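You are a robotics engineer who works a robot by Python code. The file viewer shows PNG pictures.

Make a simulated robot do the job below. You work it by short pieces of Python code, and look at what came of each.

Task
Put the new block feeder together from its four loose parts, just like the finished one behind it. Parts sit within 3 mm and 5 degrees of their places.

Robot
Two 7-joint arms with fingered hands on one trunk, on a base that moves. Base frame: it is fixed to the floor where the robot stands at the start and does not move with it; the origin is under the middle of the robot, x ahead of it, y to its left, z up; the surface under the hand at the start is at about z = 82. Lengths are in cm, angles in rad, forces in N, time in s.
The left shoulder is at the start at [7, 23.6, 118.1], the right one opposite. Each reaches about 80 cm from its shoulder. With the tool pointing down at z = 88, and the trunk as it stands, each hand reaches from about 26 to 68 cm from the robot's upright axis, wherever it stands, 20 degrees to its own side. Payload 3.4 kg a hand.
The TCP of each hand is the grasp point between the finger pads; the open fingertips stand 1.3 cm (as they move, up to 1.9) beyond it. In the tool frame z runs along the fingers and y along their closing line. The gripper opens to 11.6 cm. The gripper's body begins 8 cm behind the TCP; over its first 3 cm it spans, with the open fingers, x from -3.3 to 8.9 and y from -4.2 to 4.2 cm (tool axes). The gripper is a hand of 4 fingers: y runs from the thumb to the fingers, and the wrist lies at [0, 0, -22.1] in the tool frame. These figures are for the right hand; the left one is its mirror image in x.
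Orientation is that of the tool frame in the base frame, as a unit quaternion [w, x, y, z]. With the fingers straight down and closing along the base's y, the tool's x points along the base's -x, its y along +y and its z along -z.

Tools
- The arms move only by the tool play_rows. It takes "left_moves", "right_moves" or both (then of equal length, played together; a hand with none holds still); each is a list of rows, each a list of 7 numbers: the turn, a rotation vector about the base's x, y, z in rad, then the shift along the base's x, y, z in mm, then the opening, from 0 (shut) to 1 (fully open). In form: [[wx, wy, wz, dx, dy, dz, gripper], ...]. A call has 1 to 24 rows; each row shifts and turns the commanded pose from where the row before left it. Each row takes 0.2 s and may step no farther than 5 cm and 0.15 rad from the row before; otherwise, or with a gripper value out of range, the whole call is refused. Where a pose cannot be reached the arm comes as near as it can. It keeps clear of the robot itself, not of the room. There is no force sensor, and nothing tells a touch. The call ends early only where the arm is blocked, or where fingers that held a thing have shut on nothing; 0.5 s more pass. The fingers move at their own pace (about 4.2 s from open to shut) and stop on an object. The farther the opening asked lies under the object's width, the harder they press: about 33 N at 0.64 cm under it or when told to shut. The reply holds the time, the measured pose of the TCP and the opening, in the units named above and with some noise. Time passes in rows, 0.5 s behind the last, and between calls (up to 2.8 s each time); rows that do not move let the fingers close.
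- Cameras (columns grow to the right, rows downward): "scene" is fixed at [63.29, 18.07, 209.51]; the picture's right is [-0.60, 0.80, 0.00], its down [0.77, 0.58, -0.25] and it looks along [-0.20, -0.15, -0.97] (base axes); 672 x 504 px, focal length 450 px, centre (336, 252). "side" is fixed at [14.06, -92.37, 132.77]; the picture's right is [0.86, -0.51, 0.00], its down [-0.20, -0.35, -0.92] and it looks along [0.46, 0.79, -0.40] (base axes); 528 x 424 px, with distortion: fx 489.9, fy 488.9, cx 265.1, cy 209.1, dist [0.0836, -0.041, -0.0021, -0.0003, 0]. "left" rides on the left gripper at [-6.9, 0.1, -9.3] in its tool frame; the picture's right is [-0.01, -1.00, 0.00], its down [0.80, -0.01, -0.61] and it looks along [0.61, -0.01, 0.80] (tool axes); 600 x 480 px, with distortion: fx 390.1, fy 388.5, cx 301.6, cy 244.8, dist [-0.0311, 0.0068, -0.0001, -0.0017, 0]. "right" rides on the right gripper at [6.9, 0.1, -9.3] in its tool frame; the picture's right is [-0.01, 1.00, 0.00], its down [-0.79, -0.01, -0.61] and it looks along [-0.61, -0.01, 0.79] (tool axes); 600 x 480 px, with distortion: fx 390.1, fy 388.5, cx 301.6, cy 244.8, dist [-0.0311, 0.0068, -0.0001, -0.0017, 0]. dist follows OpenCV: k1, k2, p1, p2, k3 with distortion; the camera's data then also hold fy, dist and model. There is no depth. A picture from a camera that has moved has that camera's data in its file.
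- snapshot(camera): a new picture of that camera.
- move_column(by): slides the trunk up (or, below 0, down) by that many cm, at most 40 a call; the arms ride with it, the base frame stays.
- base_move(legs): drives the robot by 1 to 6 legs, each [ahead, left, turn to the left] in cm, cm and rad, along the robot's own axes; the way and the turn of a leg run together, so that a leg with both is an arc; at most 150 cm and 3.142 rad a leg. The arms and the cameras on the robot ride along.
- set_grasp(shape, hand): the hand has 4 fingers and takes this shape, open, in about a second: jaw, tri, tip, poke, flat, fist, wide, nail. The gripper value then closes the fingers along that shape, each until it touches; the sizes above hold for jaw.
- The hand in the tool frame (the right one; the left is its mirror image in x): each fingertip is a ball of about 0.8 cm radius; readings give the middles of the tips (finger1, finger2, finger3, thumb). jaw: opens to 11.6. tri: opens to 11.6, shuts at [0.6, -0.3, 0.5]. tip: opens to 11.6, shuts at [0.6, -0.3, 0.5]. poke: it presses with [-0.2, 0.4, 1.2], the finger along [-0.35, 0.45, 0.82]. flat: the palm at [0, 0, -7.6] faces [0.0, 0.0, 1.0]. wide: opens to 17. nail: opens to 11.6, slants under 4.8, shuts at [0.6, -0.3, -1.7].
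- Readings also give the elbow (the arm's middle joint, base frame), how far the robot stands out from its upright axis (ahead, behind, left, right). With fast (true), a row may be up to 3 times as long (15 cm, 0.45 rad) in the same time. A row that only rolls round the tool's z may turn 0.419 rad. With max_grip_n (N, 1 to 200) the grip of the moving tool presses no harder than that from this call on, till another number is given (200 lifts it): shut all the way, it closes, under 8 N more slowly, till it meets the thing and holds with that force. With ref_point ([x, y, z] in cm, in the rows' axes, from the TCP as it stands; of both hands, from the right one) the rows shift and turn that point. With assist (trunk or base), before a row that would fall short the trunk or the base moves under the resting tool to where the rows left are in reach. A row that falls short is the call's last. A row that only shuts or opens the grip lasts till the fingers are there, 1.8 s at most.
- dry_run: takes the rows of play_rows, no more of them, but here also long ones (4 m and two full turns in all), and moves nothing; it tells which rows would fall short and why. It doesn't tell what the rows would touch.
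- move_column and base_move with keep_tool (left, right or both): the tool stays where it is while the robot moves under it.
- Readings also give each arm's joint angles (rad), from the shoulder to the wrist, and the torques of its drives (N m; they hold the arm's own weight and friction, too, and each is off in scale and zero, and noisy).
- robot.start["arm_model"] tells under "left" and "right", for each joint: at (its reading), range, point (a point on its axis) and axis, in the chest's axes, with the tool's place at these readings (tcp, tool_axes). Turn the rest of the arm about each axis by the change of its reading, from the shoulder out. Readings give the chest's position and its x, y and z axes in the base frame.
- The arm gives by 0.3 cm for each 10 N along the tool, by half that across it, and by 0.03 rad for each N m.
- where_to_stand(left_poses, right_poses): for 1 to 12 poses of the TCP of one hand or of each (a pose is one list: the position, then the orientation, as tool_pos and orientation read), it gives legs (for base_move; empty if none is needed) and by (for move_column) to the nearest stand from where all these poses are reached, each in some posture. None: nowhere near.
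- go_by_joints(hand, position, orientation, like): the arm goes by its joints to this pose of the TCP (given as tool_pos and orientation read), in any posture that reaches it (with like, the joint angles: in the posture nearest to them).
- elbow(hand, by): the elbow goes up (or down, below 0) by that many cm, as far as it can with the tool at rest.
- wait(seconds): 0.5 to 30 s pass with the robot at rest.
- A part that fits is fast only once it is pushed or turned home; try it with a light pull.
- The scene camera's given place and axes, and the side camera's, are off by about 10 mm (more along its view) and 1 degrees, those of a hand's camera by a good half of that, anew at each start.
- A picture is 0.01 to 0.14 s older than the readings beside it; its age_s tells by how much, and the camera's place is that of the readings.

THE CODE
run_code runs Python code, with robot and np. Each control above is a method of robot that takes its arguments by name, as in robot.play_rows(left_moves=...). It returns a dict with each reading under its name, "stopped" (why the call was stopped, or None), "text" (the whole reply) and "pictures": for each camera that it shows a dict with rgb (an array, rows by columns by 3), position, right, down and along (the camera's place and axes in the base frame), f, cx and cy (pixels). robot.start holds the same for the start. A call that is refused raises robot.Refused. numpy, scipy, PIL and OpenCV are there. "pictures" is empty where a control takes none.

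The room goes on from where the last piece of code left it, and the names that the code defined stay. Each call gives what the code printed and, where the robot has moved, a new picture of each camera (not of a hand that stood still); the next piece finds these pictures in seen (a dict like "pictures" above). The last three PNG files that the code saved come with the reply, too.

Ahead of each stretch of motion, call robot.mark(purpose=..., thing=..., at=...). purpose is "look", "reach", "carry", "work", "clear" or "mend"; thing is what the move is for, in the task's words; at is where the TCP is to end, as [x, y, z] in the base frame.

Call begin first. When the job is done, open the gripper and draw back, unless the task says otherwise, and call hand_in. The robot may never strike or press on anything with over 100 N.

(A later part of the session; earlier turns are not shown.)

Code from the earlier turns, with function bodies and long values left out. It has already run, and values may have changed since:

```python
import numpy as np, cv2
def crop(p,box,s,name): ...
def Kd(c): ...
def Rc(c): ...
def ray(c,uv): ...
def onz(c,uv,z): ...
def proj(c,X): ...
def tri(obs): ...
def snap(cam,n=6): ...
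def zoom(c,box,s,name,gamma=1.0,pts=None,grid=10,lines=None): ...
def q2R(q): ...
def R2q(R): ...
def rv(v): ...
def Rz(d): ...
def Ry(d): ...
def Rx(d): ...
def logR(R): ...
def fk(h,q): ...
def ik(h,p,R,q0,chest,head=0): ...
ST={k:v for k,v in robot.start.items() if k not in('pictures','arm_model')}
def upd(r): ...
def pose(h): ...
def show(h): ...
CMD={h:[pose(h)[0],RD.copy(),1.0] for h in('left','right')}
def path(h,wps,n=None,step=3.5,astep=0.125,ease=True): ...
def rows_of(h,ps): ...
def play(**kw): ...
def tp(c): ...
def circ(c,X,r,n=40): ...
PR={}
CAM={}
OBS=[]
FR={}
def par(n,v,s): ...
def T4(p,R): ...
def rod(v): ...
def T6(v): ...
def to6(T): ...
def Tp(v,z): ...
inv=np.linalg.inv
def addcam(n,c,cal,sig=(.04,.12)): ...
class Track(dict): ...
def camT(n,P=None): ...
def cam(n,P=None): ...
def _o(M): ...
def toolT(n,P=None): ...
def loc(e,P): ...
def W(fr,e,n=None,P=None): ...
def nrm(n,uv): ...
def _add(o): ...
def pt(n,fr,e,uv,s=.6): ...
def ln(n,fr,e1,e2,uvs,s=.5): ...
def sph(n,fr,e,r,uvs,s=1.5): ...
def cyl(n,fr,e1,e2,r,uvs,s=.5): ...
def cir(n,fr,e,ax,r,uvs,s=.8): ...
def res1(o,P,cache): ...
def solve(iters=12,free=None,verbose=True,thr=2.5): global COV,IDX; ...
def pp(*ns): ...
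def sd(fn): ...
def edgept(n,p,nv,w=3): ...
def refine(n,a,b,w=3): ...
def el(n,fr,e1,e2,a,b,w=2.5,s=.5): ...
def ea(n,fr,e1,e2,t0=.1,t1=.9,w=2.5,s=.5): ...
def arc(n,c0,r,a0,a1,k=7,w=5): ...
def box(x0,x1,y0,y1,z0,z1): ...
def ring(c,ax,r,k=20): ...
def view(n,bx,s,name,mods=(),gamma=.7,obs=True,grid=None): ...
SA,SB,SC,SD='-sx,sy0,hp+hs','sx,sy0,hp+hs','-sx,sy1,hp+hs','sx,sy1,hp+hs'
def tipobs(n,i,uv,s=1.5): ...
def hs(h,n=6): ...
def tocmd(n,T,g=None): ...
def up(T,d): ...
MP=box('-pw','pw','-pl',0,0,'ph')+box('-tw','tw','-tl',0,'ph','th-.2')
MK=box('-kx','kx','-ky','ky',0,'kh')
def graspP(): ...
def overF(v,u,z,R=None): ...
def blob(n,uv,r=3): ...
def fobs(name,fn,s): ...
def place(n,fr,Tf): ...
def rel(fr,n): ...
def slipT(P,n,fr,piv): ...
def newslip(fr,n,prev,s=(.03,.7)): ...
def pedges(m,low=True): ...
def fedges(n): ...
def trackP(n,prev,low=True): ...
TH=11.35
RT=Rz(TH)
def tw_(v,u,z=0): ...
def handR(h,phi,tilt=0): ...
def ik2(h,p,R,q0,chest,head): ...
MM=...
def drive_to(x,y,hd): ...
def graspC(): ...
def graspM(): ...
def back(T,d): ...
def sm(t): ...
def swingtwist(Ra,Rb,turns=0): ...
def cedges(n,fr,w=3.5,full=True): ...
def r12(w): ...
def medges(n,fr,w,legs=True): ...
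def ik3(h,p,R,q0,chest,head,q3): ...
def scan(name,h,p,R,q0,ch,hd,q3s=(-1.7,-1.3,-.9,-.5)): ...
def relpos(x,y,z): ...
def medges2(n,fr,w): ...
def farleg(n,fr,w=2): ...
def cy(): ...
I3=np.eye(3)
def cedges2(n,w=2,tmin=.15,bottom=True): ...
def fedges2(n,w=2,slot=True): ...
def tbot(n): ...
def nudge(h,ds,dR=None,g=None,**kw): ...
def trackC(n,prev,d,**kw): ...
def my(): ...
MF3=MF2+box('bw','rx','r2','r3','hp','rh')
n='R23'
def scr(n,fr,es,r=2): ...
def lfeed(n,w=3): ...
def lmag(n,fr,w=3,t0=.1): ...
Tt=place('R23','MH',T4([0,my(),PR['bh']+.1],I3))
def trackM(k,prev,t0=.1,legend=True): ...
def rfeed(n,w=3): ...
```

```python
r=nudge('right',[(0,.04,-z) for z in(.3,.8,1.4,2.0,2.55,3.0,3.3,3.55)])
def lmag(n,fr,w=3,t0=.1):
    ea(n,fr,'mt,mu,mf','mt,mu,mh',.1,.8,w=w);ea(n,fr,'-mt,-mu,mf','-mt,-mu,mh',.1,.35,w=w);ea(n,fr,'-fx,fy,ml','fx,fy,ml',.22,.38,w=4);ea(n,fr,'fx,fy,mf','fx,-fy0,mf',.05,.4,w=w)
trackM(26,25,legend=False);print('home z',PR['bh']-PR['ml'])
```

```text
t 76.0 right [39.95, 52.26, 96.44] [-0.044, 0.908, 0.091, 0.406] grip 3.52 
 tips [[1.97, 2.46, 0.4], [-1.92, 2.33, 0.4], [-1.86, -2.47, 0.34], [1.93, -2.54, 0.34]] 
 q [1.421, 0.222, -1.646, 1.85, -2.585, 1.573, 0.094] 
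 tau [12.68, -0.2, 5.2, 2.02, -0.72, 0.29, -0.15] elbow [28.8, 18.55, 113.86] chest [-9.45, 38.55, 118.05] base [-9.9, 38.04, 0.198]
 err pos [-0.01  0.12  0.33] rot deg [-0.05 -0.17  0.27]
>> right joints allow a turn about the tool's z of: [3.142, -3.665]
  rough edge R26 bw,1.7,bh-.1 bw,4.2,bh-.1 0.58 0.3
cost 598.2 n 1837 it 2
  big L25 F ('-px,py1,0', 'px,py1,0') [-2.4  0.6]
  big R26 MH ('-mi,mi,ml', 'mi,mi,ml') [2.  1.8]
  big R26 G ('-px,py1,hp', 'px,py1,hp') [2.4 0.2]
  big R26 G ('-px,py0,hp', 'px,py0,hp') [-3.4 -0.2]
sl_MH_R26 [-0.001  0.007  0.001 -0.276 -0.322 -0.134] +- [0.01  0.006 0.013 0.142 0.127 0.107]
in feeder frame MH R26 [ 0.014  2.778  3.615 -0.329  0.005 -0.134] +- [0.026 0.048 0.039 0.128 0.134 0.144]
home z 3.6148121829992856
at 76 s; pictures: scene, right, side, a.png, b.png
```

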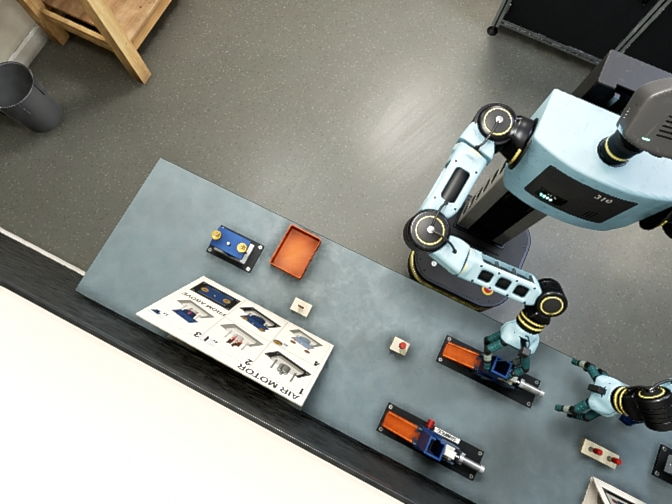

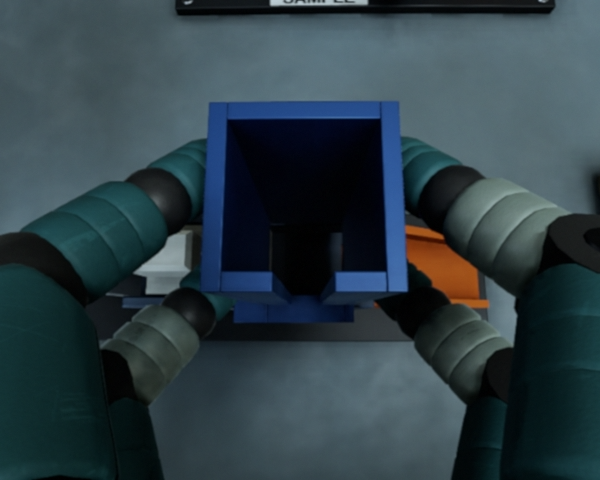

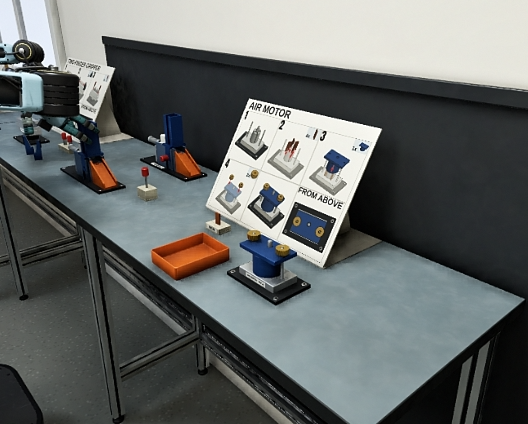

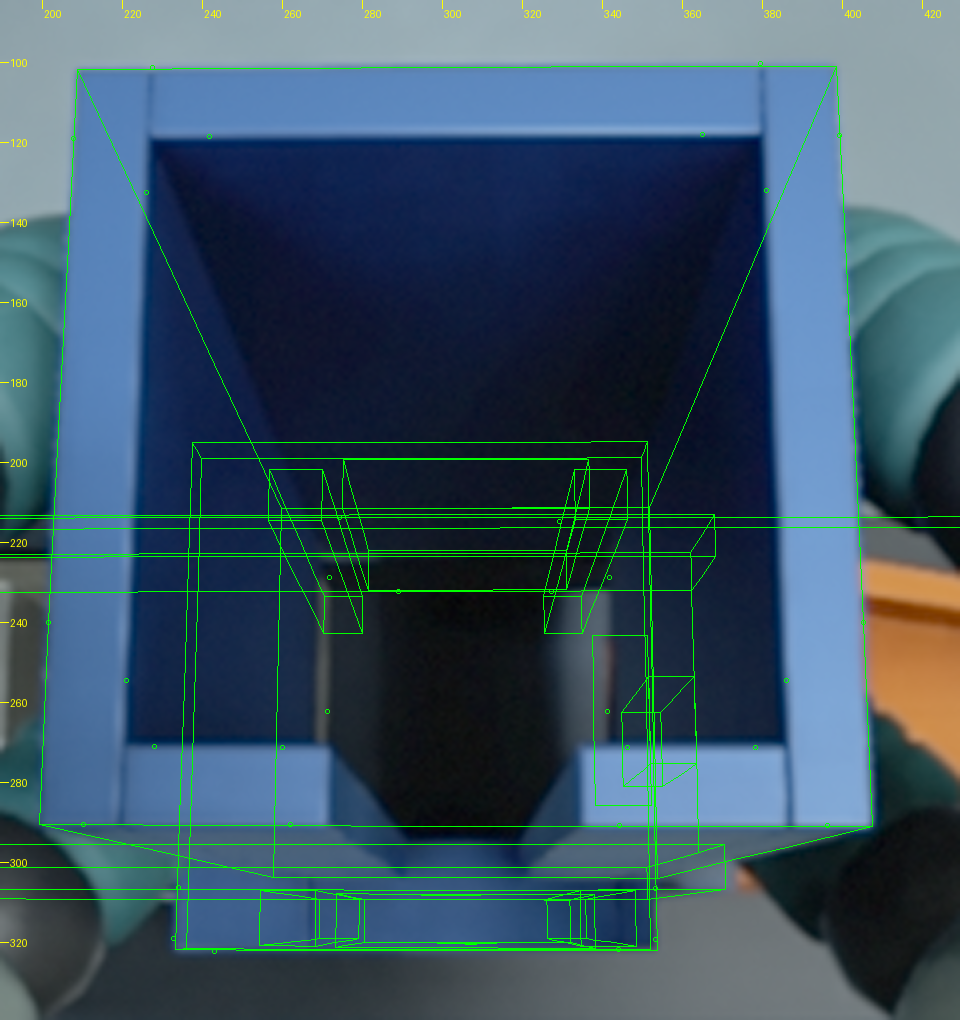

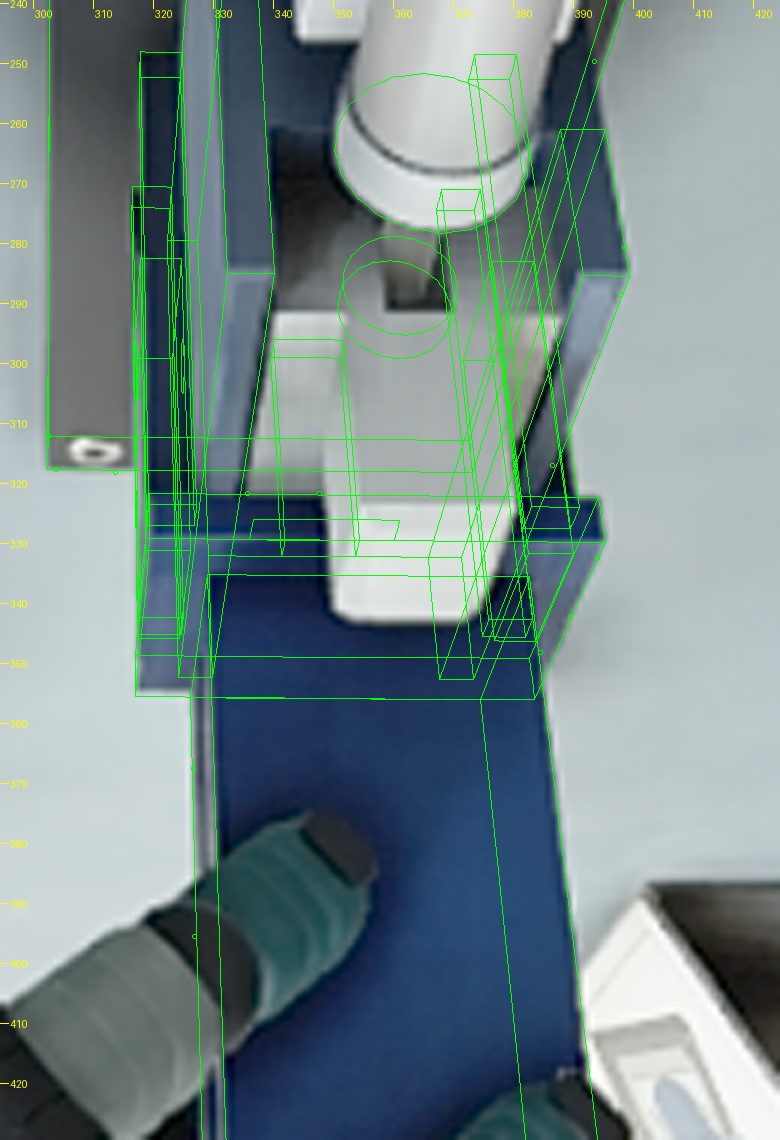

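```python
OBS[:]=[o for o in OBS if not(o['n']=='R26' and (o['e'] in[('-mi,mi,ml','mi,mi,ml'),('-px,py1,hp','px,py1,hp'),('-px,py0,hp','px,py0,hp'),('bw,1.7,bh-.1','bw,4.2,bh-.1'),('cw,1.7,fh','cw,3.6,fh')])) and not(o['n']=='L25' and o['e']==('-px,py1,0','px,py1,0'))]
solve(verbose=False);rel('MH','R26')
b=ST['robot x, y, heading'];print(RT.T@np.array([b[0],b[1],0]))
for du,dv,z in [(0,0,118),(0,0,126),(0,0,133),(12,0,118),(12,0,126),(12,0,133),(22,0,118),(22,0,126),(22,0,133)]:
    ch=tw_(-1.7+dv,39.6+du,z);print('stand',du,dv,z)
    for x in(-12.5,-5):
        scan(f'Rpin {x}','right',W('F',f'{x},3,6.6'),handR('right',TH,85),[.3,.3,-1.3,1.7,-1.3,-1.2,-2.8],ch,TH,(-1.7,-1.3,-.9))
```

```text
in feeder frame MH R26 [ 0.024  2.827  3.566 -0.005  0.054  0.039] +- [0.027 0.087 0.043 0.161 0.144 0.163]
[-2.22  39.244  0.   ]
stand 0 0 118
   Rpin -12.5 [ 0.5   0.2  -1.7   1.81 -1.01 -1.7  -3.11] margin -0.11 [ 19. -26.  94.]
   Rpin -12.5 [ 0.04  0.16 -1.3   1.81 -1.37 -1.32 -3.26] margin -0.26 [  9. -25.  91.]
   Rpin -12.5 [-0.43 -0.08 -0.9   1.81 -1.81 -0.84 -3.25] margin -0.25 [ -3. -19.  93.]
   Rpin -5 [ 0.7   0.18 -1.7   1.68 -0.8  -1.61 -3.  ] margin -0.00 [ 24. -26.  97.]
   Rpin -5 [ 0.29  0.16 -1.3   1.69 -1.14 -1.31 -3.21] margin -0.21 [ 15. -25.  92.]
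   Rpin -5 [-0.12 -0.06 -0.9   1.69 -1.52 -0.9  -3.32] margin -0.32 [  5. -20.  91.]
stand 0 0 126
   Rpin -12.5 [ 0.39  0.15 -1.7   1.51 -1.09 -1.59 -2.9 ] margin 0.11 [ 17. -25. 101.]
   Rpin -12.5 [ 0.03  0.12 -1.3   1.51 -1.46 -1.28 -2.99] margin 0.01 [  8. -24.  99.]
   Rpin -12.5 [-0.31 -0.06 -0.9   1.51 -1.9  -0.93 -2.95] margin 0.06 [  0. -20. 100.]
   Rpin -5 [ 0.56  0.11 -1.7   1.38 -0.92 -1.49 -2.82] margin 0.18 [ 21. -24. 103.]
   Rpin -5 [ 0.24  0.09 -1.3   1.38 -1.29 -1.23 -2.95] margin 0.05 [ 14. -23. 100.]
   Rpin -5 [-0.07 -0.07 -0.9   1.38 -1.7  -0.91 -2.98] margin 0.02 [  7. -19.  99.]
stand 0 0 133
   Rpin -12.5 [ 0.32  0.03 -1.7   1.14 -1.15 -1.5  -2.67] margin 0.33 [ 15. -22. 107.]
   Rpin -12.5 [ 0.05  0.01 -1.3   1.14 -1.55 -1.26 -2.72] margin 0.28 [  9. -21. 106.]
   Rpin -12.5 [-0.2  -0.11 -0.9   1.14 -2.   -1.02 -2.67] margin 0.29 [  3. -18. 106.]
   Rpin -5 [ 0.47 -0.03 -1.7   0.98 -1.03 -1.38 -2.6 ] margin 0.37 [ 19. -20. 109.]
   Rpin -5 [ 0.24 -0.05 -1.3   0.98 -1.43 -1.18 -2.67] margin 0.33 [ 14. -20. 107.]
   Rpin -5 [ 0.02 -0.15 -0.9   0.98 -1.87 -0.97 -2.65] margin 0.25 [  9. -17. 106.]
stand 12 0 118
   Rpin -12.5 [ 0.48  0.64 -1.7   2.13 -1.07 -1.62 -3.01] margin -0.01 [ 17. -38.  97.]
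   Rpin -12.5 [ 0.07  0.62 -1.3   2.13 -1.26 -1.34 -3.13] margin -0.13 [  9. -37.  94.]
   Rpin -12.5 [-0.34  0.43 -0.9   2.13 -1.47 -0.98 -3.21] margin -0.21 [ -0. -33.  93.]
   Rpin -5 [ 0.69  0.62 -1.7   2.   -0.86 -1.52 -2.93] margin 0.07 [ 22. -37.  99.]
   Rpin -5 [ 0.31  0.59 -1.3   2.   -1.05 -1.29 -3.1 ] margin -0.10 [ 15. -37.  95.]
   Rpin -5 [-0.08  0.42 -0.9   2.   -1.24 -0.97 -3.26] margin -0.25 [  6. -33.  92.]
stand 12 0 126
   Rpin -12.5 [ 0.39  0.56 -1.7   1.82 -1.15 -1.54 -2.81] margin 0.19 [ 16. -36. 103.]
   Rpin -12.5 [ 0.03  0.54 -1.3   1.82 -1.38 -1.28 -2.89] margin 0.11 [  8. -35. 101.]
   Rpin -12.5 [-0.31  0.38 -0.9   1.82 -1.65 -0.96 -2.91] margin 0.09 [  0. -32. 100.]
   Rpin -5 [ 0.57  0.52 -1.7   1.69 -0.98 -1.44 -2.75] margin 0.25 [ 20. -35. 105.]
   Rpin -5 [ 0.23  0.5  -1.3   1.7  -1.21 -1.2  -2.88] margin 0.13 [ 13. -34. 102.]
   Rpin -5 [-0.09  0.35 -0.9   1.7  -1.47 -0.91 -2.95] margin 0.05 [  6. -31.  99.]
stand 12 0 133
   Rpin -12.5 [ 0.33  0.44 -1.7   1.49 -1.2  -1.49 -2.61] margin 0.39 [ 15. -33. 108.]
   Rpin -12.5 [ 0.03  0.42 -1.3   1.49 -1.48 -1.24 -2.67] margin 0.33 [  8. -32. 107.]
   Rpin -12.5 [-0.26  0.28 -0.9   1.49 -1.82 -0.97 -2.65] margin 0.35 [  2. -29. 107.]
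   Rpin -5 [ 0.48  0.39 -1.7   1.36 -1.07 -1.37 -2.56] margin 0.44 [ 19. -31. 109.]
   Rpin -5 [ 0.2   0.37 -1.3   1.36 -1.36 -1.15 -2.65] margin 0.36 [ 13. -31. 107.]
   Rpin -5 [-0.06  0.24 -0.9   1.36 -1.7  -0.9  -2.66] margin 0.34 [  7. -28. 106.]
stand 22 0 118
   Rpin -12.5 [ 0.48  1.03 -1.7   2.27 -1.12 -1.48 -2.81] margin 0.19 [ 14. -46. 103.]
   Rpin -12.5 [ 0.09  1.02 -1.3   2.27 -1.21 -1.31 -2.88] margin 0.12 [  9. -45. 101.]
   Rpin -12.5 [-0.29  0.9  -0.9   2.27 -1.32 -1.1  -2.95] margin 0.05 [  3. -44. 100.]
   Rpin -5 [ 0.69  0.97 -1.7   2.13 -0.92 -1.37 -2.77] margin 0.23 [ 18. -45. 104.]
   Rpin -5 [ 0.32  0.95 -1.3   2.13 -1.02 -1.21 -2.88] margin 0.12 [ 13. -44. 101.]
   Rpin -5 [-0.04  0.84 -0.9   2.13 -1.12 -1.01 -3.01] margin -0.01 [  8. -42.  98.]
stand 22 0 126
   Rpin -12.5 [ 0.39  0.88 -1.7   1.95 -1.2  -1.46 -2.64] margin 0.37 [ 14. -43. 108.]
   Rpin -12.5 [ 0.04  0.87 -1.3   1.95 -1.35 -1.26 -2.7 ] margin 0.30 [  8. -43. 106.]
   Rpin -12.5 [-0.3   0.75 -0.9   1.95 -1.52 -1.02 -2.73] margin 0.27 [  2. -41. 105.]
   Rpin -5 [ 0.57  0.82 -1.7   1.82 -1.05 -1.34 -2.6 ] margin 0.40 [ 17. -42. 108.]
   Rpin -5 [ 0.23  0.81 -1.3   1.82 -1.2  -1.15 -2.7 ] margin 0.31 [ 12. -42. 106.]
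   Rpin -5 [-0.09  0.69 -0.9   1.82 -1.37 -0.92 -2.77] margin 0.23 [  7. -39. 103.]
stand 22 0 133
   Rpin -12.5 [ 0.33  0.73 -1.7   1.62 -1.25 -1.43 -2.47] margin 0.53 [ 14. -40. 112.]
   Rpin -12.5 [ 0.03  0.71 -1.3   1.62 -1.46 -1.23 -2.51] margin 0.49 [  8. -39. 111.]
   Rpin -12.5 [-0.26  0.59 -0.9   1.62 -1.71 -1.   -2.51] margin 0.49 [  2. -37. 109.]
   Rpin -5 [ 0.48  0.66 -1.7   1.49 -1.13 -1.31 -2.43] margin 0.57 [ 17. -38. 112.]
   Rpin -5 [ 0.2   0.65 -1.3   1.49 -1.35 -1.12 -2.5 ] margin 0.50 [ 12. -38. 110.]
   Rpin -5 [-0.07  0.53 -0.9   1.49 -1.61 -0.89 -2.52] margin 0.48 [  7. -36. 108.]
at 76 s; pictures: none, as the robot has not moved
```

```python
PHI=95;AP=5
def graspN():
    R=handR('right',PHI,-AP);return T4(W('N0','0,0,nl-.9')-R@np.array([-1.9,0,.45]),R)
Tn=graspN();print(Tn)
b=ST['robot x, y, heading'];ch=np.array(ST['chest position'])
scan('pick','right',Tn[:3,3],Tn[:3,:3],[1.3,.5,-1.3,1.2,-1.8,1.6,-2.5],ch,TH,(-1.5,-1.3))
robot.mark(purpose='clear',thing='blue magazine',at=back(toolT('R26'),8)[:3,3].round(1).tolist())
p,R,_=CMD['right'];r=play(right=[(p,R,.52)])
robot.mark(purpose='reach',thing='red-knobbed pin of the block feeder',at=Tn[:3,3].round(1).tolist())
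ps=path('right',[(p-7.5*R[:,2],R,.56),(W('F','-5,-5,21'),handR('right',42,28),.5),tocmd('R25',up(Tn,7),.36)],astep=.13)
print(len(ps),robot.dry_run(right_moves=rows_of('right',ps))['text'])
r=play(right=ps)
addcam('R27',hs('right'),'right');addcam('L27',hs('left'),'left');addcam('S27',snap('scene',8),'scene');addcam('D27',snap('side',8),'side')
par('nL',6,.5)
MN=ring('0,0,nl',2,'nr-.2')+ring('0,0,nl-.2',2,'nr')+ring('0,0,0',2,'nr')+ring('0,0,-nL',2,'ns')+[('0,0,0','0,0,-nL')]
view('R27',(200,20,400,240),5,'a.png',[('K',MK),('N0',MN)],gamma=.6)
```

```text
[[-0.087  0.996  0.008 49.136]
 [ 0.992  0.087 -0.087 33.78 ]
 [-0.087  0.    -0.996 89.988]
 [ 0.     0.     0.     1.   ]]
   pick [ 1.41  0.43 -1.5   1.17 -1.76  1.58 -2.29] margin 0.43 [ 32. -33. 114.]
   pick [ 1.29  0.41 -1.3   1.17 -1.93  1.68 -2.32] margin 0.33 [ 32. -32. 112.]
t 77.1 right [39.89, 52.28, 96.4] [-0.043, 0.908, 0.091, 0.406] grip 6.02 
 tips [[1.88, 3.79, 0.43], [-1.93, 3.8, 0.42], [-1.81, -3.78, 0.54], [1.93, -3.8, 0.49]] 
 q [1.419, 0.222, -1.649, 1.848, -2.587, 1.571, 0.096] 
 tau [13.69, -0.39, 4.99, 3.24, -0.7, 0.18, -0.12] elbow [28.75, 19.06, 113.66] chest [-9.48, 38.54, 118.05] base [-9.91, 38.04, 0.198]
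 err pos [-0.07  0.14  0.29] rot deg [-0.16 -0.18  0.22]
>> right joints allow a turn about the tool's z of: [3.142, -3.665]
18 every row is in reach
right fingertips at the last pose, as now bent (base frame): [[52.8, 35.8, 96.4], [53.1, 32.0, 96.7], [45.5, 31.4, 96.7], [45.2, 35.2, 96.3]]
t 81.2 right [49.12, 33.5, 96.94] [0.027, 0.677, 0.735, -0.032] grip 4.18 
 tips [[1.87, 2.9, 0.39], [-1.92, 2.93, 0.58], [-1.88, -2.89, 0.43], [1.91, -2.92, 0.49]] 
 q [1.604, 0.457, -1.581, 1.204, -1.593, 1.655, -2.281] 
 tau [17.2, -0.32, 4.46, 2.32, -0.05, 0.12, -0.04] elbow [28.96, 12.54, 118.52] chest [-9.35, 38.46, 117.83] base [-9.91, 38.04, 0.198]
 err pos [-0.09 -0.09  0.11] rot deg [ 0.09  0.34 -0.01]
>> right joints allow a turn about the tool's z of: [5.236, -0.698]
at 81 s; pictures: scene, right, side, a.png
```

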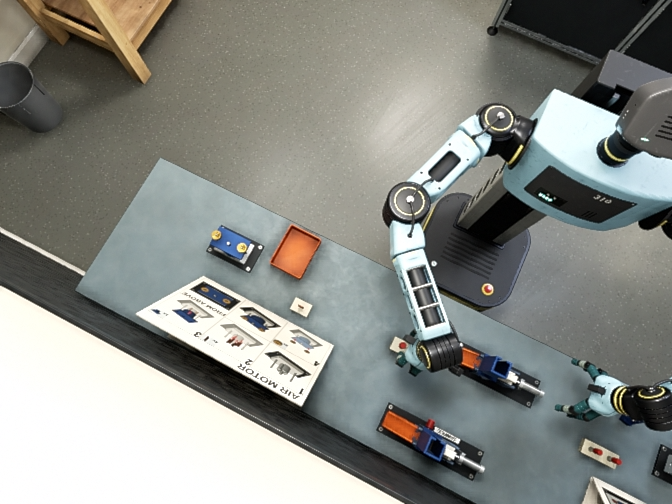

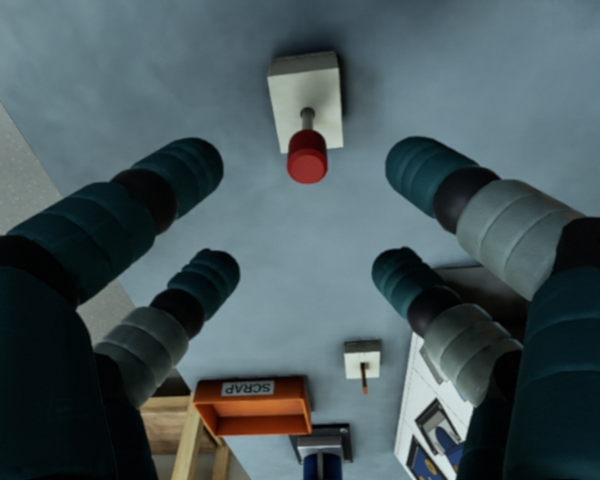

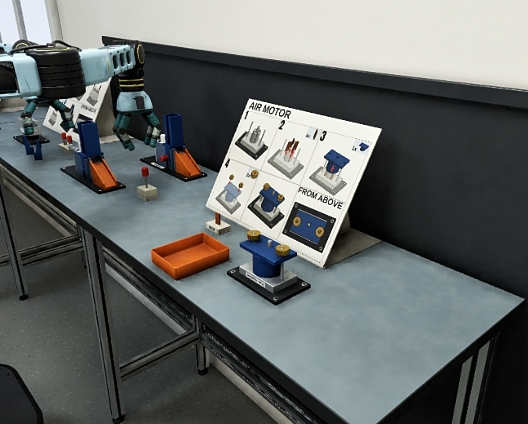

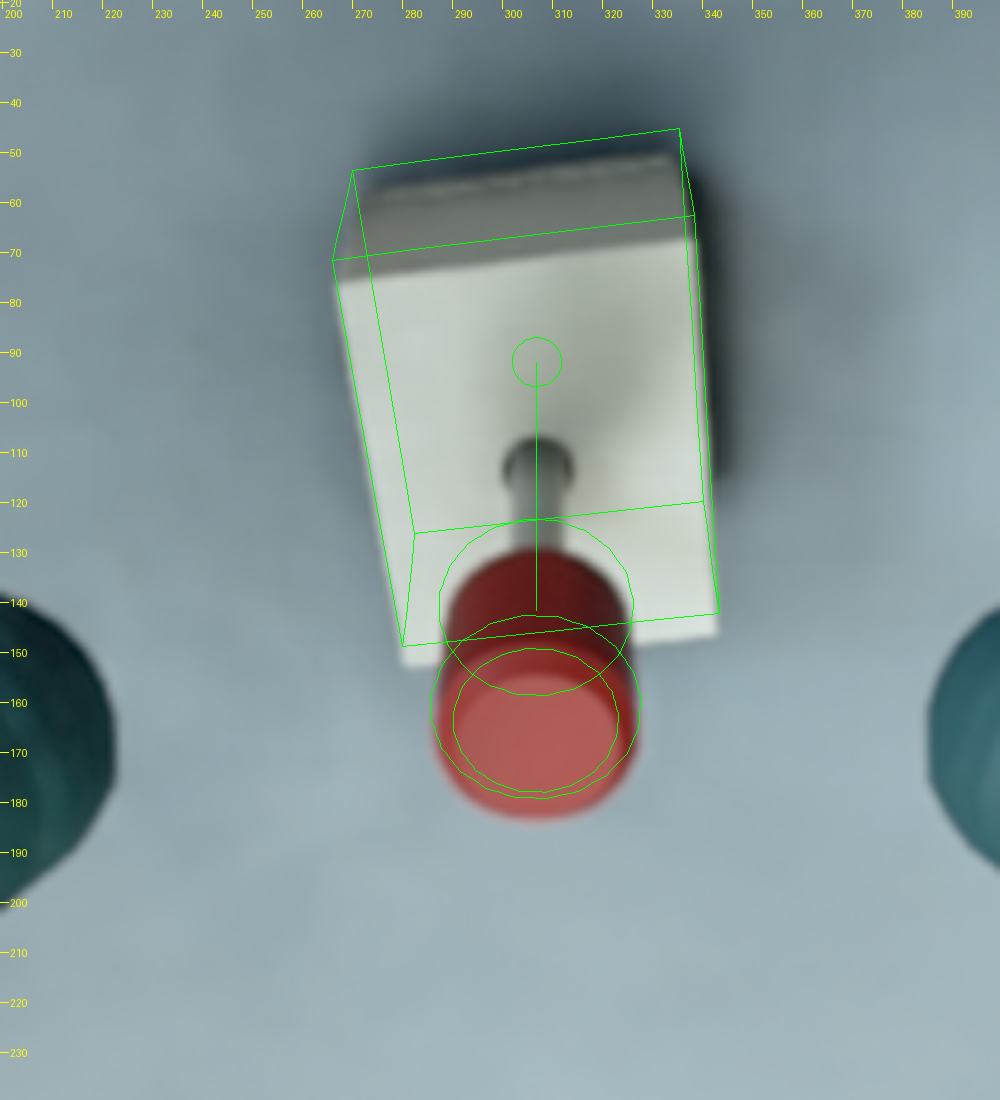

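```python
def ca(n,fr,c,ax,r,dirs,w=2.5,s=.7):
    """edge points of a circle, at the given picture directions (deg, 90 = up)"""
    T=FR[fr](PR,n);C=loc(c,PR);N=loc(ax,PR);rr=loc(r,PR);a=np.cross(N,[.3,.5,.8]);a/=np.linalg.norm(a);b=np.cross(N,a)
    t=np.linspace(0,2*np.pi,361)[:-1];X=(C+rr*(np.outer(np.cos(t),a)+np.outer(np.sin(t),b)))@T[:3,:3].T+T[:3,3];uv=proj(cam(n),X);m=uv.mean(0);ang=np.degrees(np.arctan2(-(uv-m)[:,1],(uv-m)[:,0]));out=[]
    for d in dirs:
        i=np.argmin(abs((ang-d+180)%360-180));tv=uv[(i+1)%360]-uv[i-1];nv=np.array([-tv[1],tv[0]])/np.linalg.norm(tv);out.append(edgept(n,uv[i],nv,w)[0])
    cir(n,fr,c,ax,r,out,s)
def cya(n,fr,e1,e2,r,ts,w=2.5,s=.5,sides=(-1,1)):
    A=W(fr,e1,n);B=W(fr,e2,n);c=cam(n);m=np.cross(B-A,A-c['position']);m/=np.linalg.norm(m);rr=loc(r,PR);out=[]
    for sgn in sides:
        e=proj(c,[A+sgn*rr*m,B+sgn*rr*m]);tv=e[1]-e[0];nv=np.array([-tv[1],tv[0]])/np.linalg.norm(tv)
        for t in ts: out.append(edgept(n,proj(c,A+(B-A)*t+sgn*rr*m)[0],nv,w)[0])
    cyl(n,fr,e1,e2,r,out,s)
n='R27'
for e,uv in [('-kx,ky,kh',(266.3,76)),('kx,ky,kh',(339,67)),('-kx,-ky,kh',(280,153)),('kx,-ky,kh',(343.3,146.5))]: pt(n,'K',e,uv,.7)
tipobs(n,3,arc(n,(193,168),30,-25,110));tipobs(n,0,arc(n,(415,166),30,70,205));tipobs(n,1,arc(n,(394,270),23,95,205));tipobs(n,2,arc(n,(217,272),23,-25,85))
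solve(verbose=False)
def knob(n,fr,w=2.5):
    ca(n,fr,'0,0,0','0,0,1','nr',[30,60,90,120,150],w);ca(n,fr,'0,0,nl','0,0,1','nr-.2',[40,65,90,115],min(w,2));ca(n,fr,'0,0,nl-.2','0,0,1','nr',[180,210,240,300,330,0],w)
knob(n,'N0');solve(thr=3);pp('n_R27 K N0 nh nl nr cal_right')
Tn=graspN();print(to6(inv(toolT(n))@Tn))
view('L19',(340,325,430,470),7,'a.png',[('N0',MN)],gamma=.5)
view('R23',(350,0,440,65),12,'b.png',gamma=.5,obs=False)
view('L10',(500,90,600,200),9,'c.png',gamma=.6)
```

```text
cost 533.1 n 1876 it 2
n_R27 [ 0.003 -0.12  -0.05   0.139 -0.001 -0.037] +- [0.051 0.057 0.075 0.127 0.128 0.138]
K [49.322 31.844 11.188] +- [0.029 0.034 0.187]
N0 [-0.005 -0.017] +- [0.018 0.018]
nh 8.54 +- [0.044]
nl 1.975 +- [0.035]
nr 0.896 +- [0.008]
cal_right [-0.075 -0.011  0.669 -0.642 -0.16  -0.036] +- [0.021 0.031 0.045 0.067 0.073 0.073]
[ 0.684  0.106  6.917 -0.555 -0.488 -0.201]
at 81 s; pictures: a.png, b.png, c.png
```

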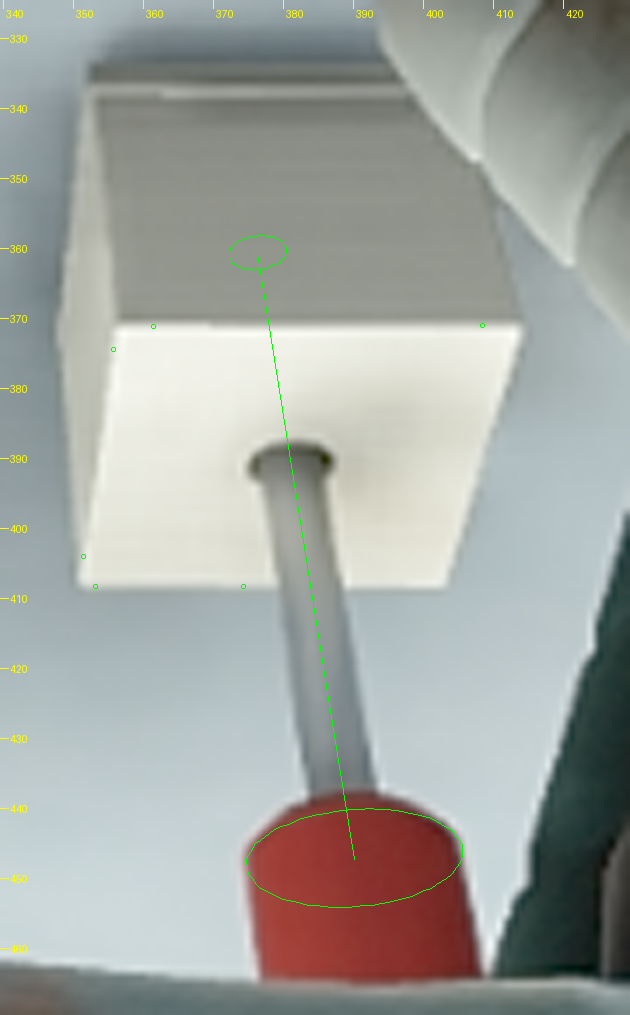

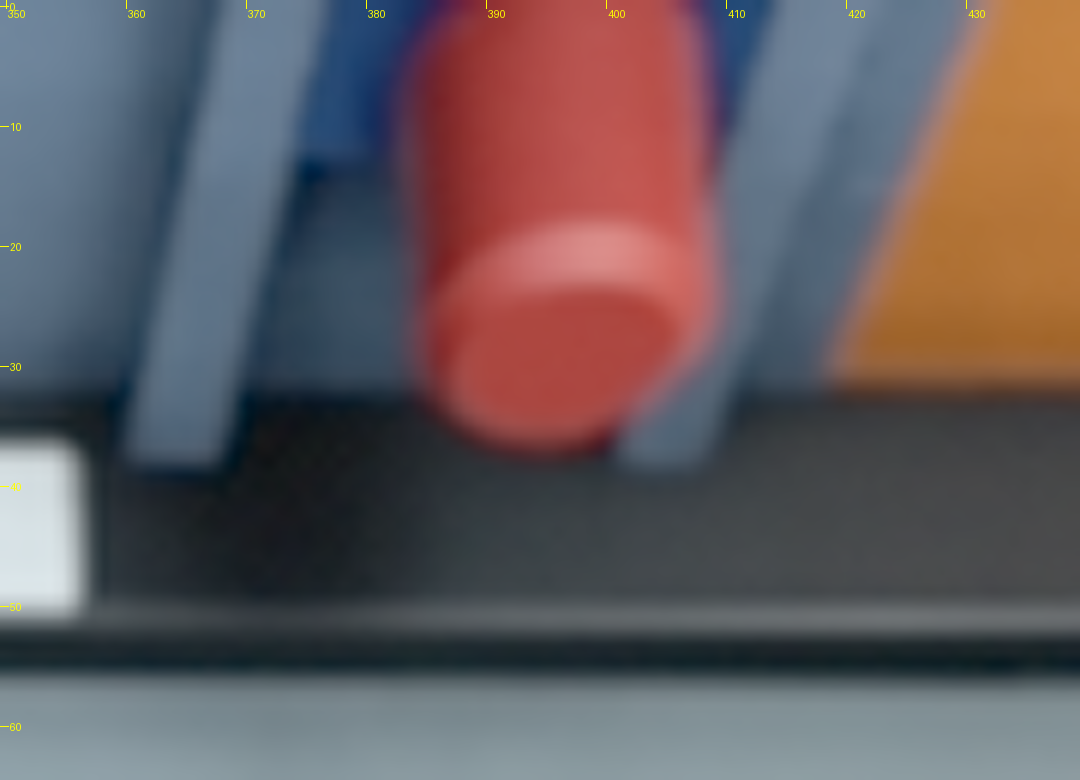

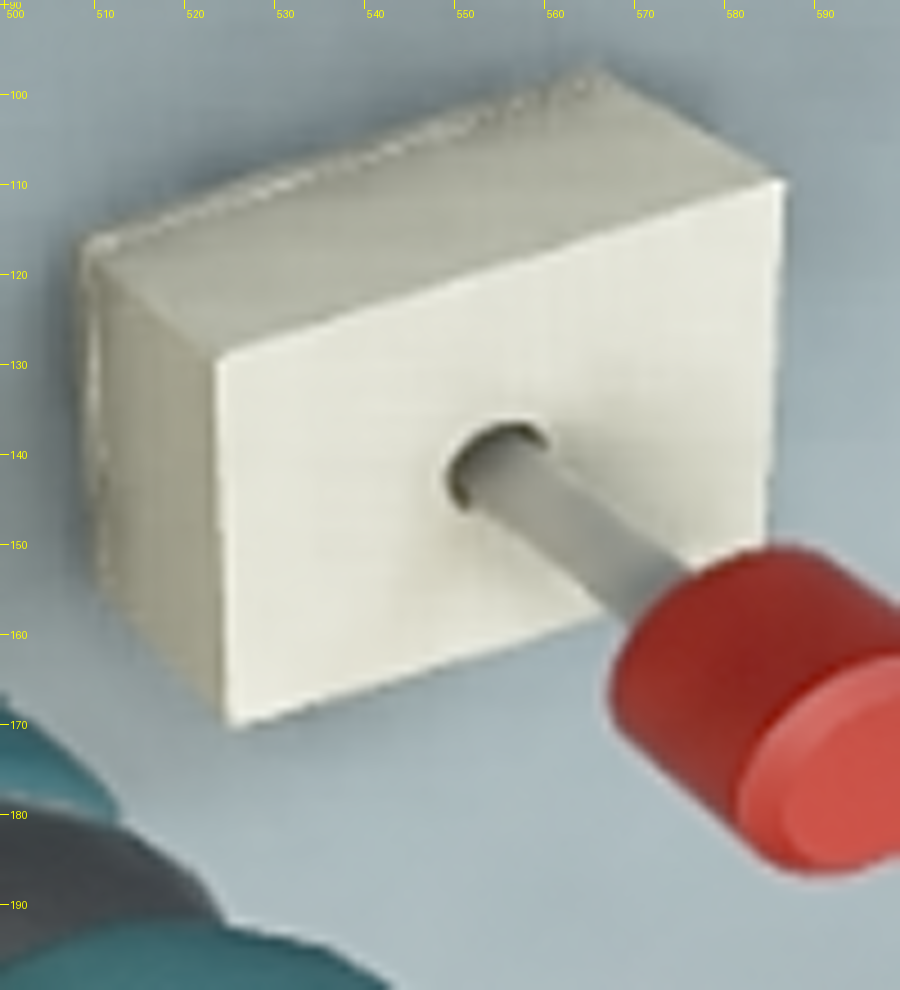

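```python
for m in('R23','R24'):
    ca(m,'G','gn-nl,hy,hz','1,0,0','nr-.2',[60,90,120,250,275],2);ca(m,'G','gn-nl+.2,hy,hz','1,0,0','nr',[70,95,0,180],2)
    ea(m,'G','-rx,r2,hp','-rx,r3,hp',.3,.7,w=2);ea(m,'G','-rx,r3,hp','-rx,r3,3.5',.1,.9,w=2);ea(m,'G','-bw,6,hp','-bw,bl,hp',w=2)
solve(thr=3);pp('gn nl hz hy');print('sample knob top',sd(lambda P:[P['gn']-P['nl'],P['gn']-P['nl']+P['lx1']]))
Tn=graspN()
r=play(right=path('right',[tocmd('R27',Tn,.28)],n=6))
n='R28';addcam(n,hs('right'),'right')
view(n,(200,100,400,340),4.5,'a.png',[('K',MK),('N0',MN)],gamma=.6);print(to6(inv(toolT(n))@Tn))
```

```text
cost 536.4 n 1906 it 1
gn -3.14 +- [0.068]
nl 1.978 +- [0.033]
hz 4.669 +- [0.067]
hy 2.993 +- [0.02]
sample knob top (array([-5.118, -2.389]), array([0.058, 0.059]))
t 82.8 right [49.19, 33.69, 90.02] [0.032, 0.674, 0.737, -0.031] grip 3.25 
 tips [[1.98, 2.52, 0.5], [-1.91, 2.56, 0.53], [-1.94, -2.42, 0.56], [1.96, -2.52, 0.49]] 
 q [1.494, 0.436, -1.63, 1.183, -1.662, 1.527, -2.278] 
 tau [16.02, -0.36, 4.84, 2.1, -0.14, 0.17, -0.12] elbow [28.89, 12.61, 116.03] chest [-9.36, 38.46, 117.83] base [-9.91, 38.04, 0.198]
 err pos [-0.05 -0.04  0.15] rot deg [0.22 0.43 0.17]
>> right joints allow a turn about the tool's z of: [5.236, -0.698]
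[-0.041 -0.178  0.001 -0.026  0.069  0.149]
at 83 s; pictures: scene, right, side, a.png
```

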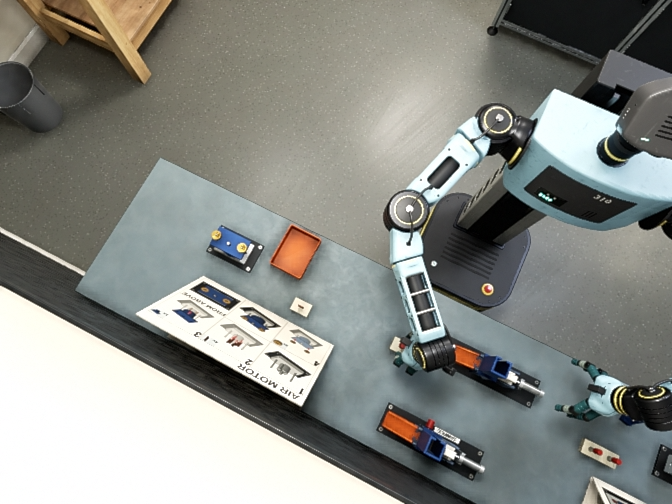

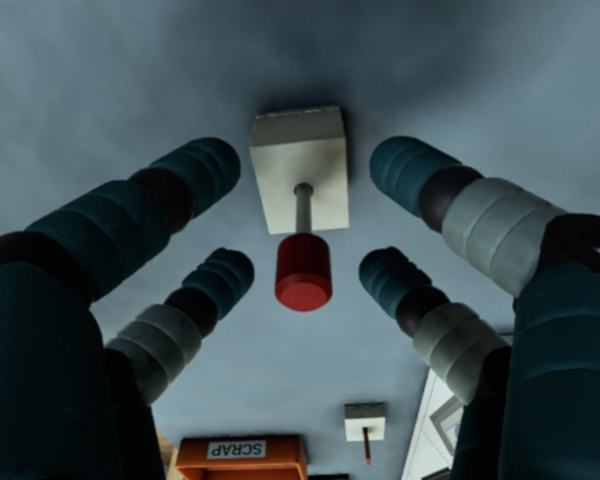

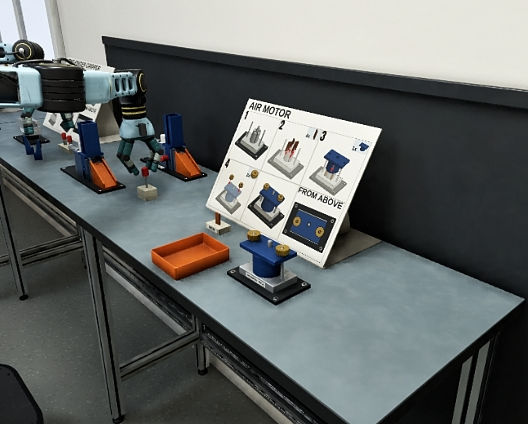

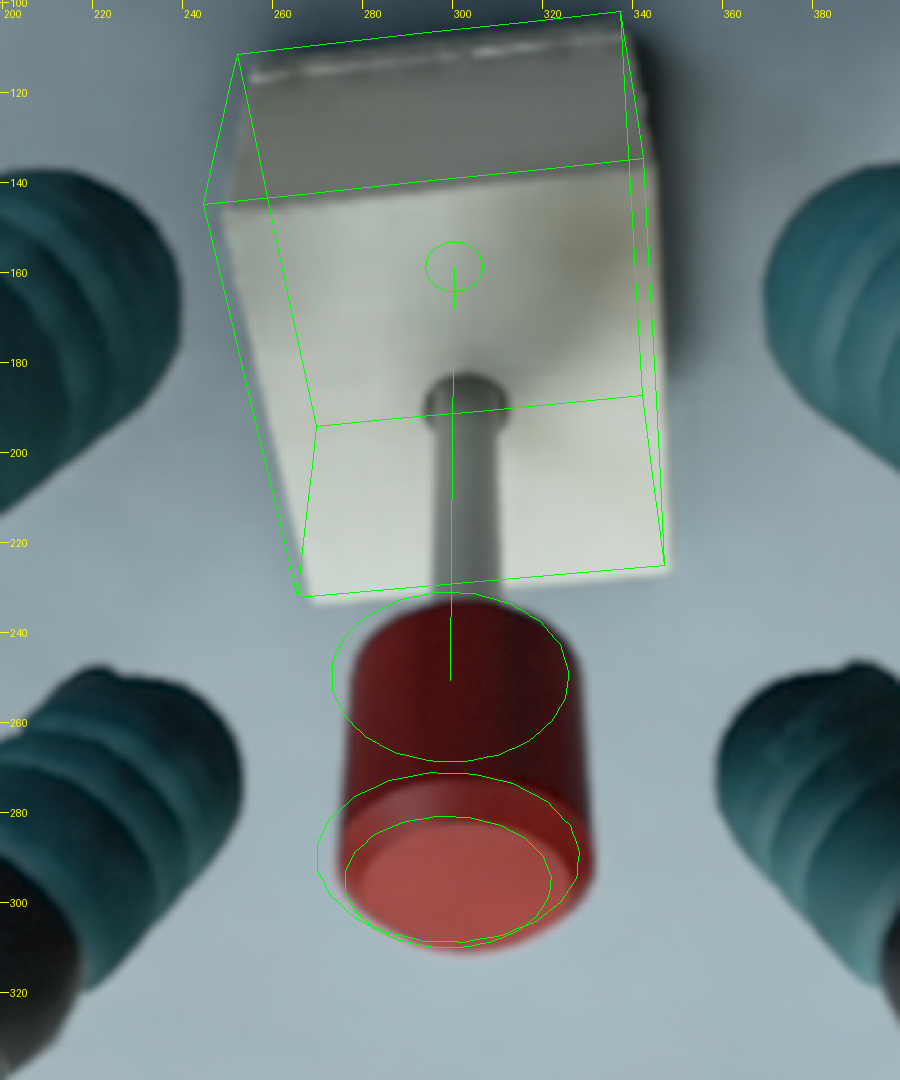

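```python
n='R28'
for e,uv in [('-kx,ky,kh',(248.5,146.3)),('kx,ky,kh',(345.5,136.5)),('-kx,-ky,kh',(269,234)),('kx,-ky,kh',(349,227))]: pt(n,'K',e,uv,.7)
tipobs(n,3,arc(n,(210,167),30,-25,110));tipobs(n,0,arc(n,(399,166),30,70,205));tipobs(n,1,arc(n,(381,271),23,100,205));tipobs(n,2,arc(n,(231,272),23,-25,80))
solve(verbose=False);knob(n,'N0');cya(n,'N0','0,0,-1.3','0,0,-3.2','ns',[0,.5,1]);solve(thr=3);pp('nl nr ns nh N0 rt tz')
Tn=graspN();d=to6(inv(toolT(n))@Tn);print(d,sd(lambda P:(inv(toolT(n,P))@np.r_[W('N0','0,0,nl-.9',n,P),1])[:3]))
if np.linalg.norm(d[:3])<.3:
    p,R,_=CMD['right'];p=p+R@(d[:3]*[.7,.7,0])
    r=play(right=[(p,R,.28),(p,R,.25),(p,R,.106)],max_grip_n=25)
    n='R29';addcam(n,hs('right'),'right');view(n,(200,100,400,340),4.5,'a.png',gamma=.6)
```

```text
cost 561.1 n 1963 it 2
nl 1.982 +- [0.021]
nr 0.897 +- [0.006]
ns 0.285 +- [0.008]
nh 8.538 +- [0.037]
N0 [-0.003 -0.018] +- [0.012 0.018]
rt 0.78 +- [0.008]
tz -0.032 +- [0.045]
[-0.091 -0.055 -0.005 -0.045  0.012  0.132] (array([-1.991, -0.059,  0.445]), array([0.041, 0.013, 0.059]))
t 84.5 right [49.22, 33.63, 90.14] [0.033, 0.675, 0.737, -0.03] grip 1.66 
 tips [[1.92, 0.52, 0.0], [-1.87, 1.56, 0.36], [-1.87, -1.46, 0.36], [1.88, -1.0, 0.16]] 
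 q [1.494, 0.442, -1.63, 1.187, -1.662, 1.527, -2.278] 
 tau [16.86, -0.09, 4.75, 1.85, -0.16, 0.23, -0.11] elbow [28.57, 12.69, 115.98] chest [-9.36, 38.46, 117.83] base [-9.91, 38.04, 0.198]
 err pos [ 0.01 -0.03  0.26] rot deg [0.23 0.27 0.09]
>> right joints allow a turn about the tool's z of: [5.236, -0.698]
at 85 s; pictures: scene, right, side, a.png
```

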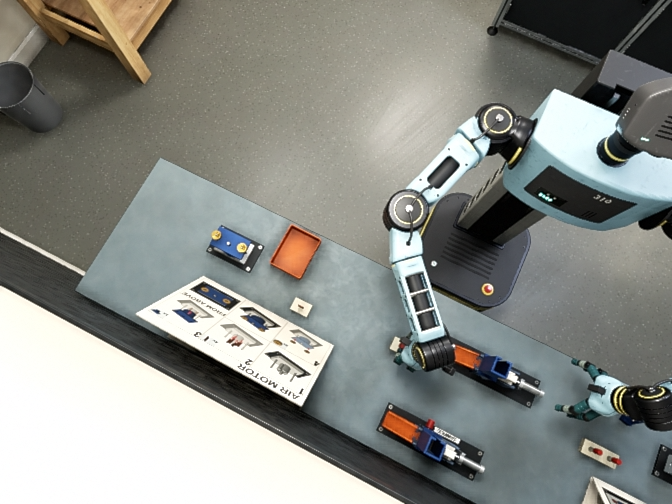

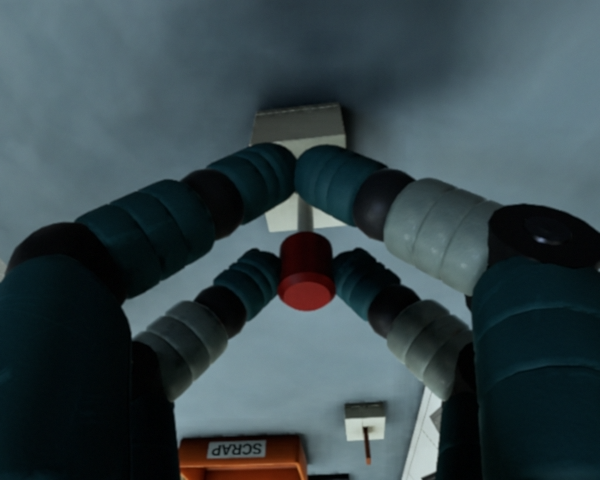

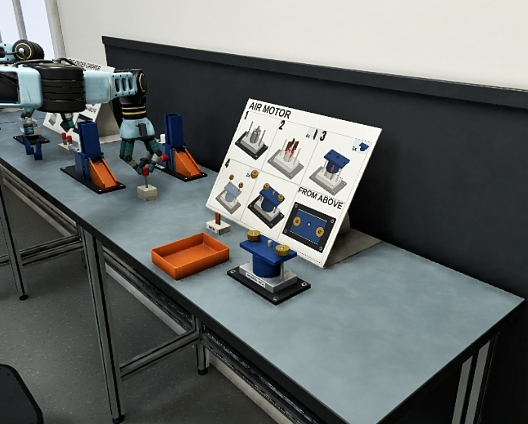

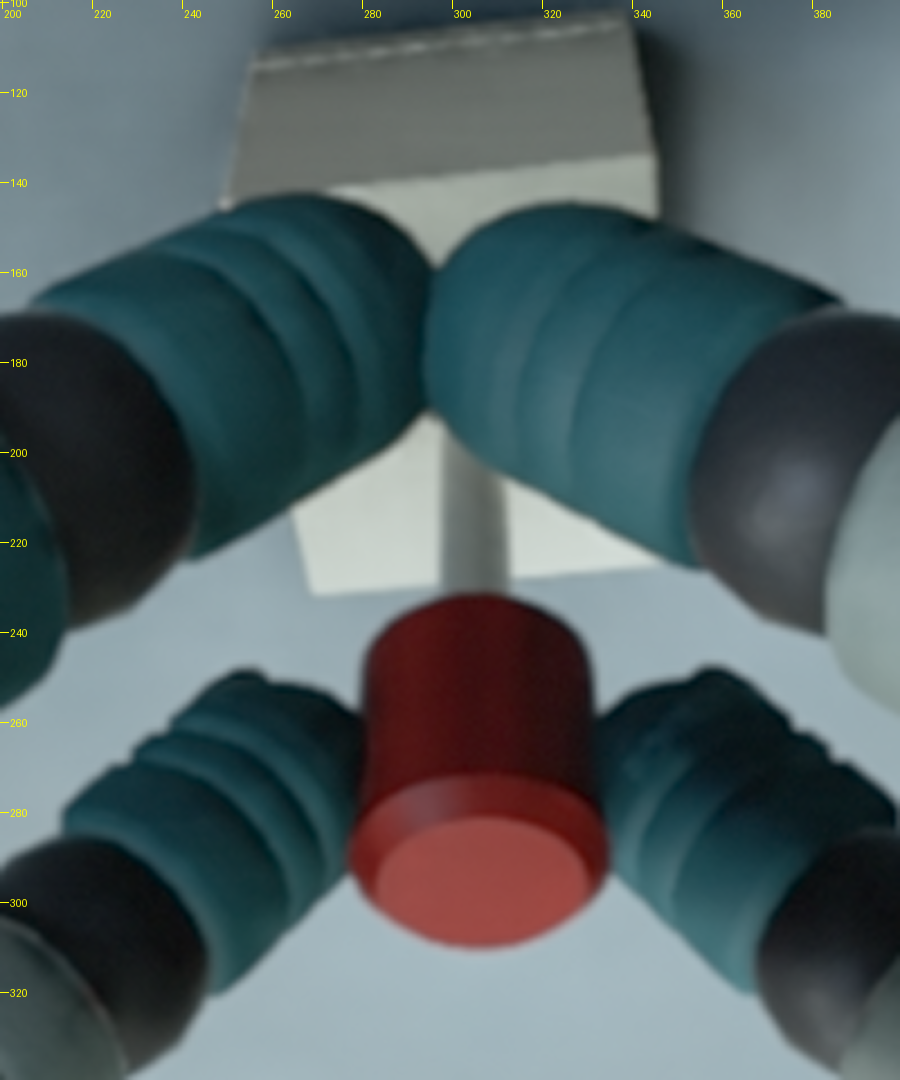

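```python
Rins=handR('right',PR['F'][2],90-AP)
pend=W('F','-4.22,hy,hz')-Rins@np.array([-1.9,0,.4])
robot.mark(purpose='carry',thing='red-knobbed pin to the hole in the magazine leg',at=pend.round(1).tolist())
def report(r,h):
    show(h)
    for l in r['text'].split('\n'):
        if not l.startswith(('time_s','left_','right_','trunk travel','robot x','stands out','chest ')): print('>>',l)
r=upd(robot.move_column(by=13,keep_tool='left'));report(r,'right');show('left')
for h in CMD: CMD[h][0],CMD[h][1]=pose(h)
n='R30';addcam(n,hs('right'),'right');addcam('D30',snap('side',8),'side');addcam('L30',hs('left'),'left')
NH0=inv(toolT('R28'))@FR['N0'](PR,None);par('NH',np.zeros(6),[.15,.15,.15,3,3,.01])
PIV=[-1.9,0,.4];oP=T4(PIV,I3)
FR['NH']=lambda P,n:toolT(n,P)@slipT(P,n,'NH',PIV)@oP@T6(P['NH'])@inv(oP)@NH0
FR['NH30']=lambda P,n:FR['NH'](P,'R30')
view(n,(200,100,400,340),4.5,'a.png',[('NH',MN)],gamma=.6);view('D30',(105,90,185,205),9,'b.png',[('NH30',MN)],gamma=.6)
```

```text
t 87.3 right [49.29, 33.64, 102.99] [0.033, 0.675, 0.737, -0.03] grip 1.67 
 tips [[1.9, 0.59, -0.14], [-1.89, 1.44, 0.4], [-1.87, -1.46, 0.36], [1.91, -0.97, 0.21]] 
 q [1.499, 0.443, -1.642, 1.192, -1.655, 1.517, -2.274] 
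 tau [16.95, -0.7, 4.86, 2.11, -0.08, 0.32, -0.08] elbow [28.81, 12.8, 129.01] chest [-9.57, 38.43, 130.89] base [-9.91, 38.04, 0.198]
t 87.3 left [32.65, 70.41, 95.01] [0.083, 0.767, -0.628, 0.101] grip 10.26 
 tips [[-1.92, 5.96, 0.49], [1.9, 6.06, 0.35], [1.92, -5.94, 0.42], [-1.87, -6.0, 0.4]] 
 q [1.122, 0.993, -1.438, 1.653, -1.62, 1.189, 0.609] 
 tau [10.48, 2.58, 6.09, 1.43, 0.02, -0.1, 0.05] elbow [3.67, 86.58, 123.84] chest [-9.57, 38.43, 130.89] base [-9.91, 38.04, 0.198]
at 87 s; pictures: scene, right, side, a.png, b.png
```

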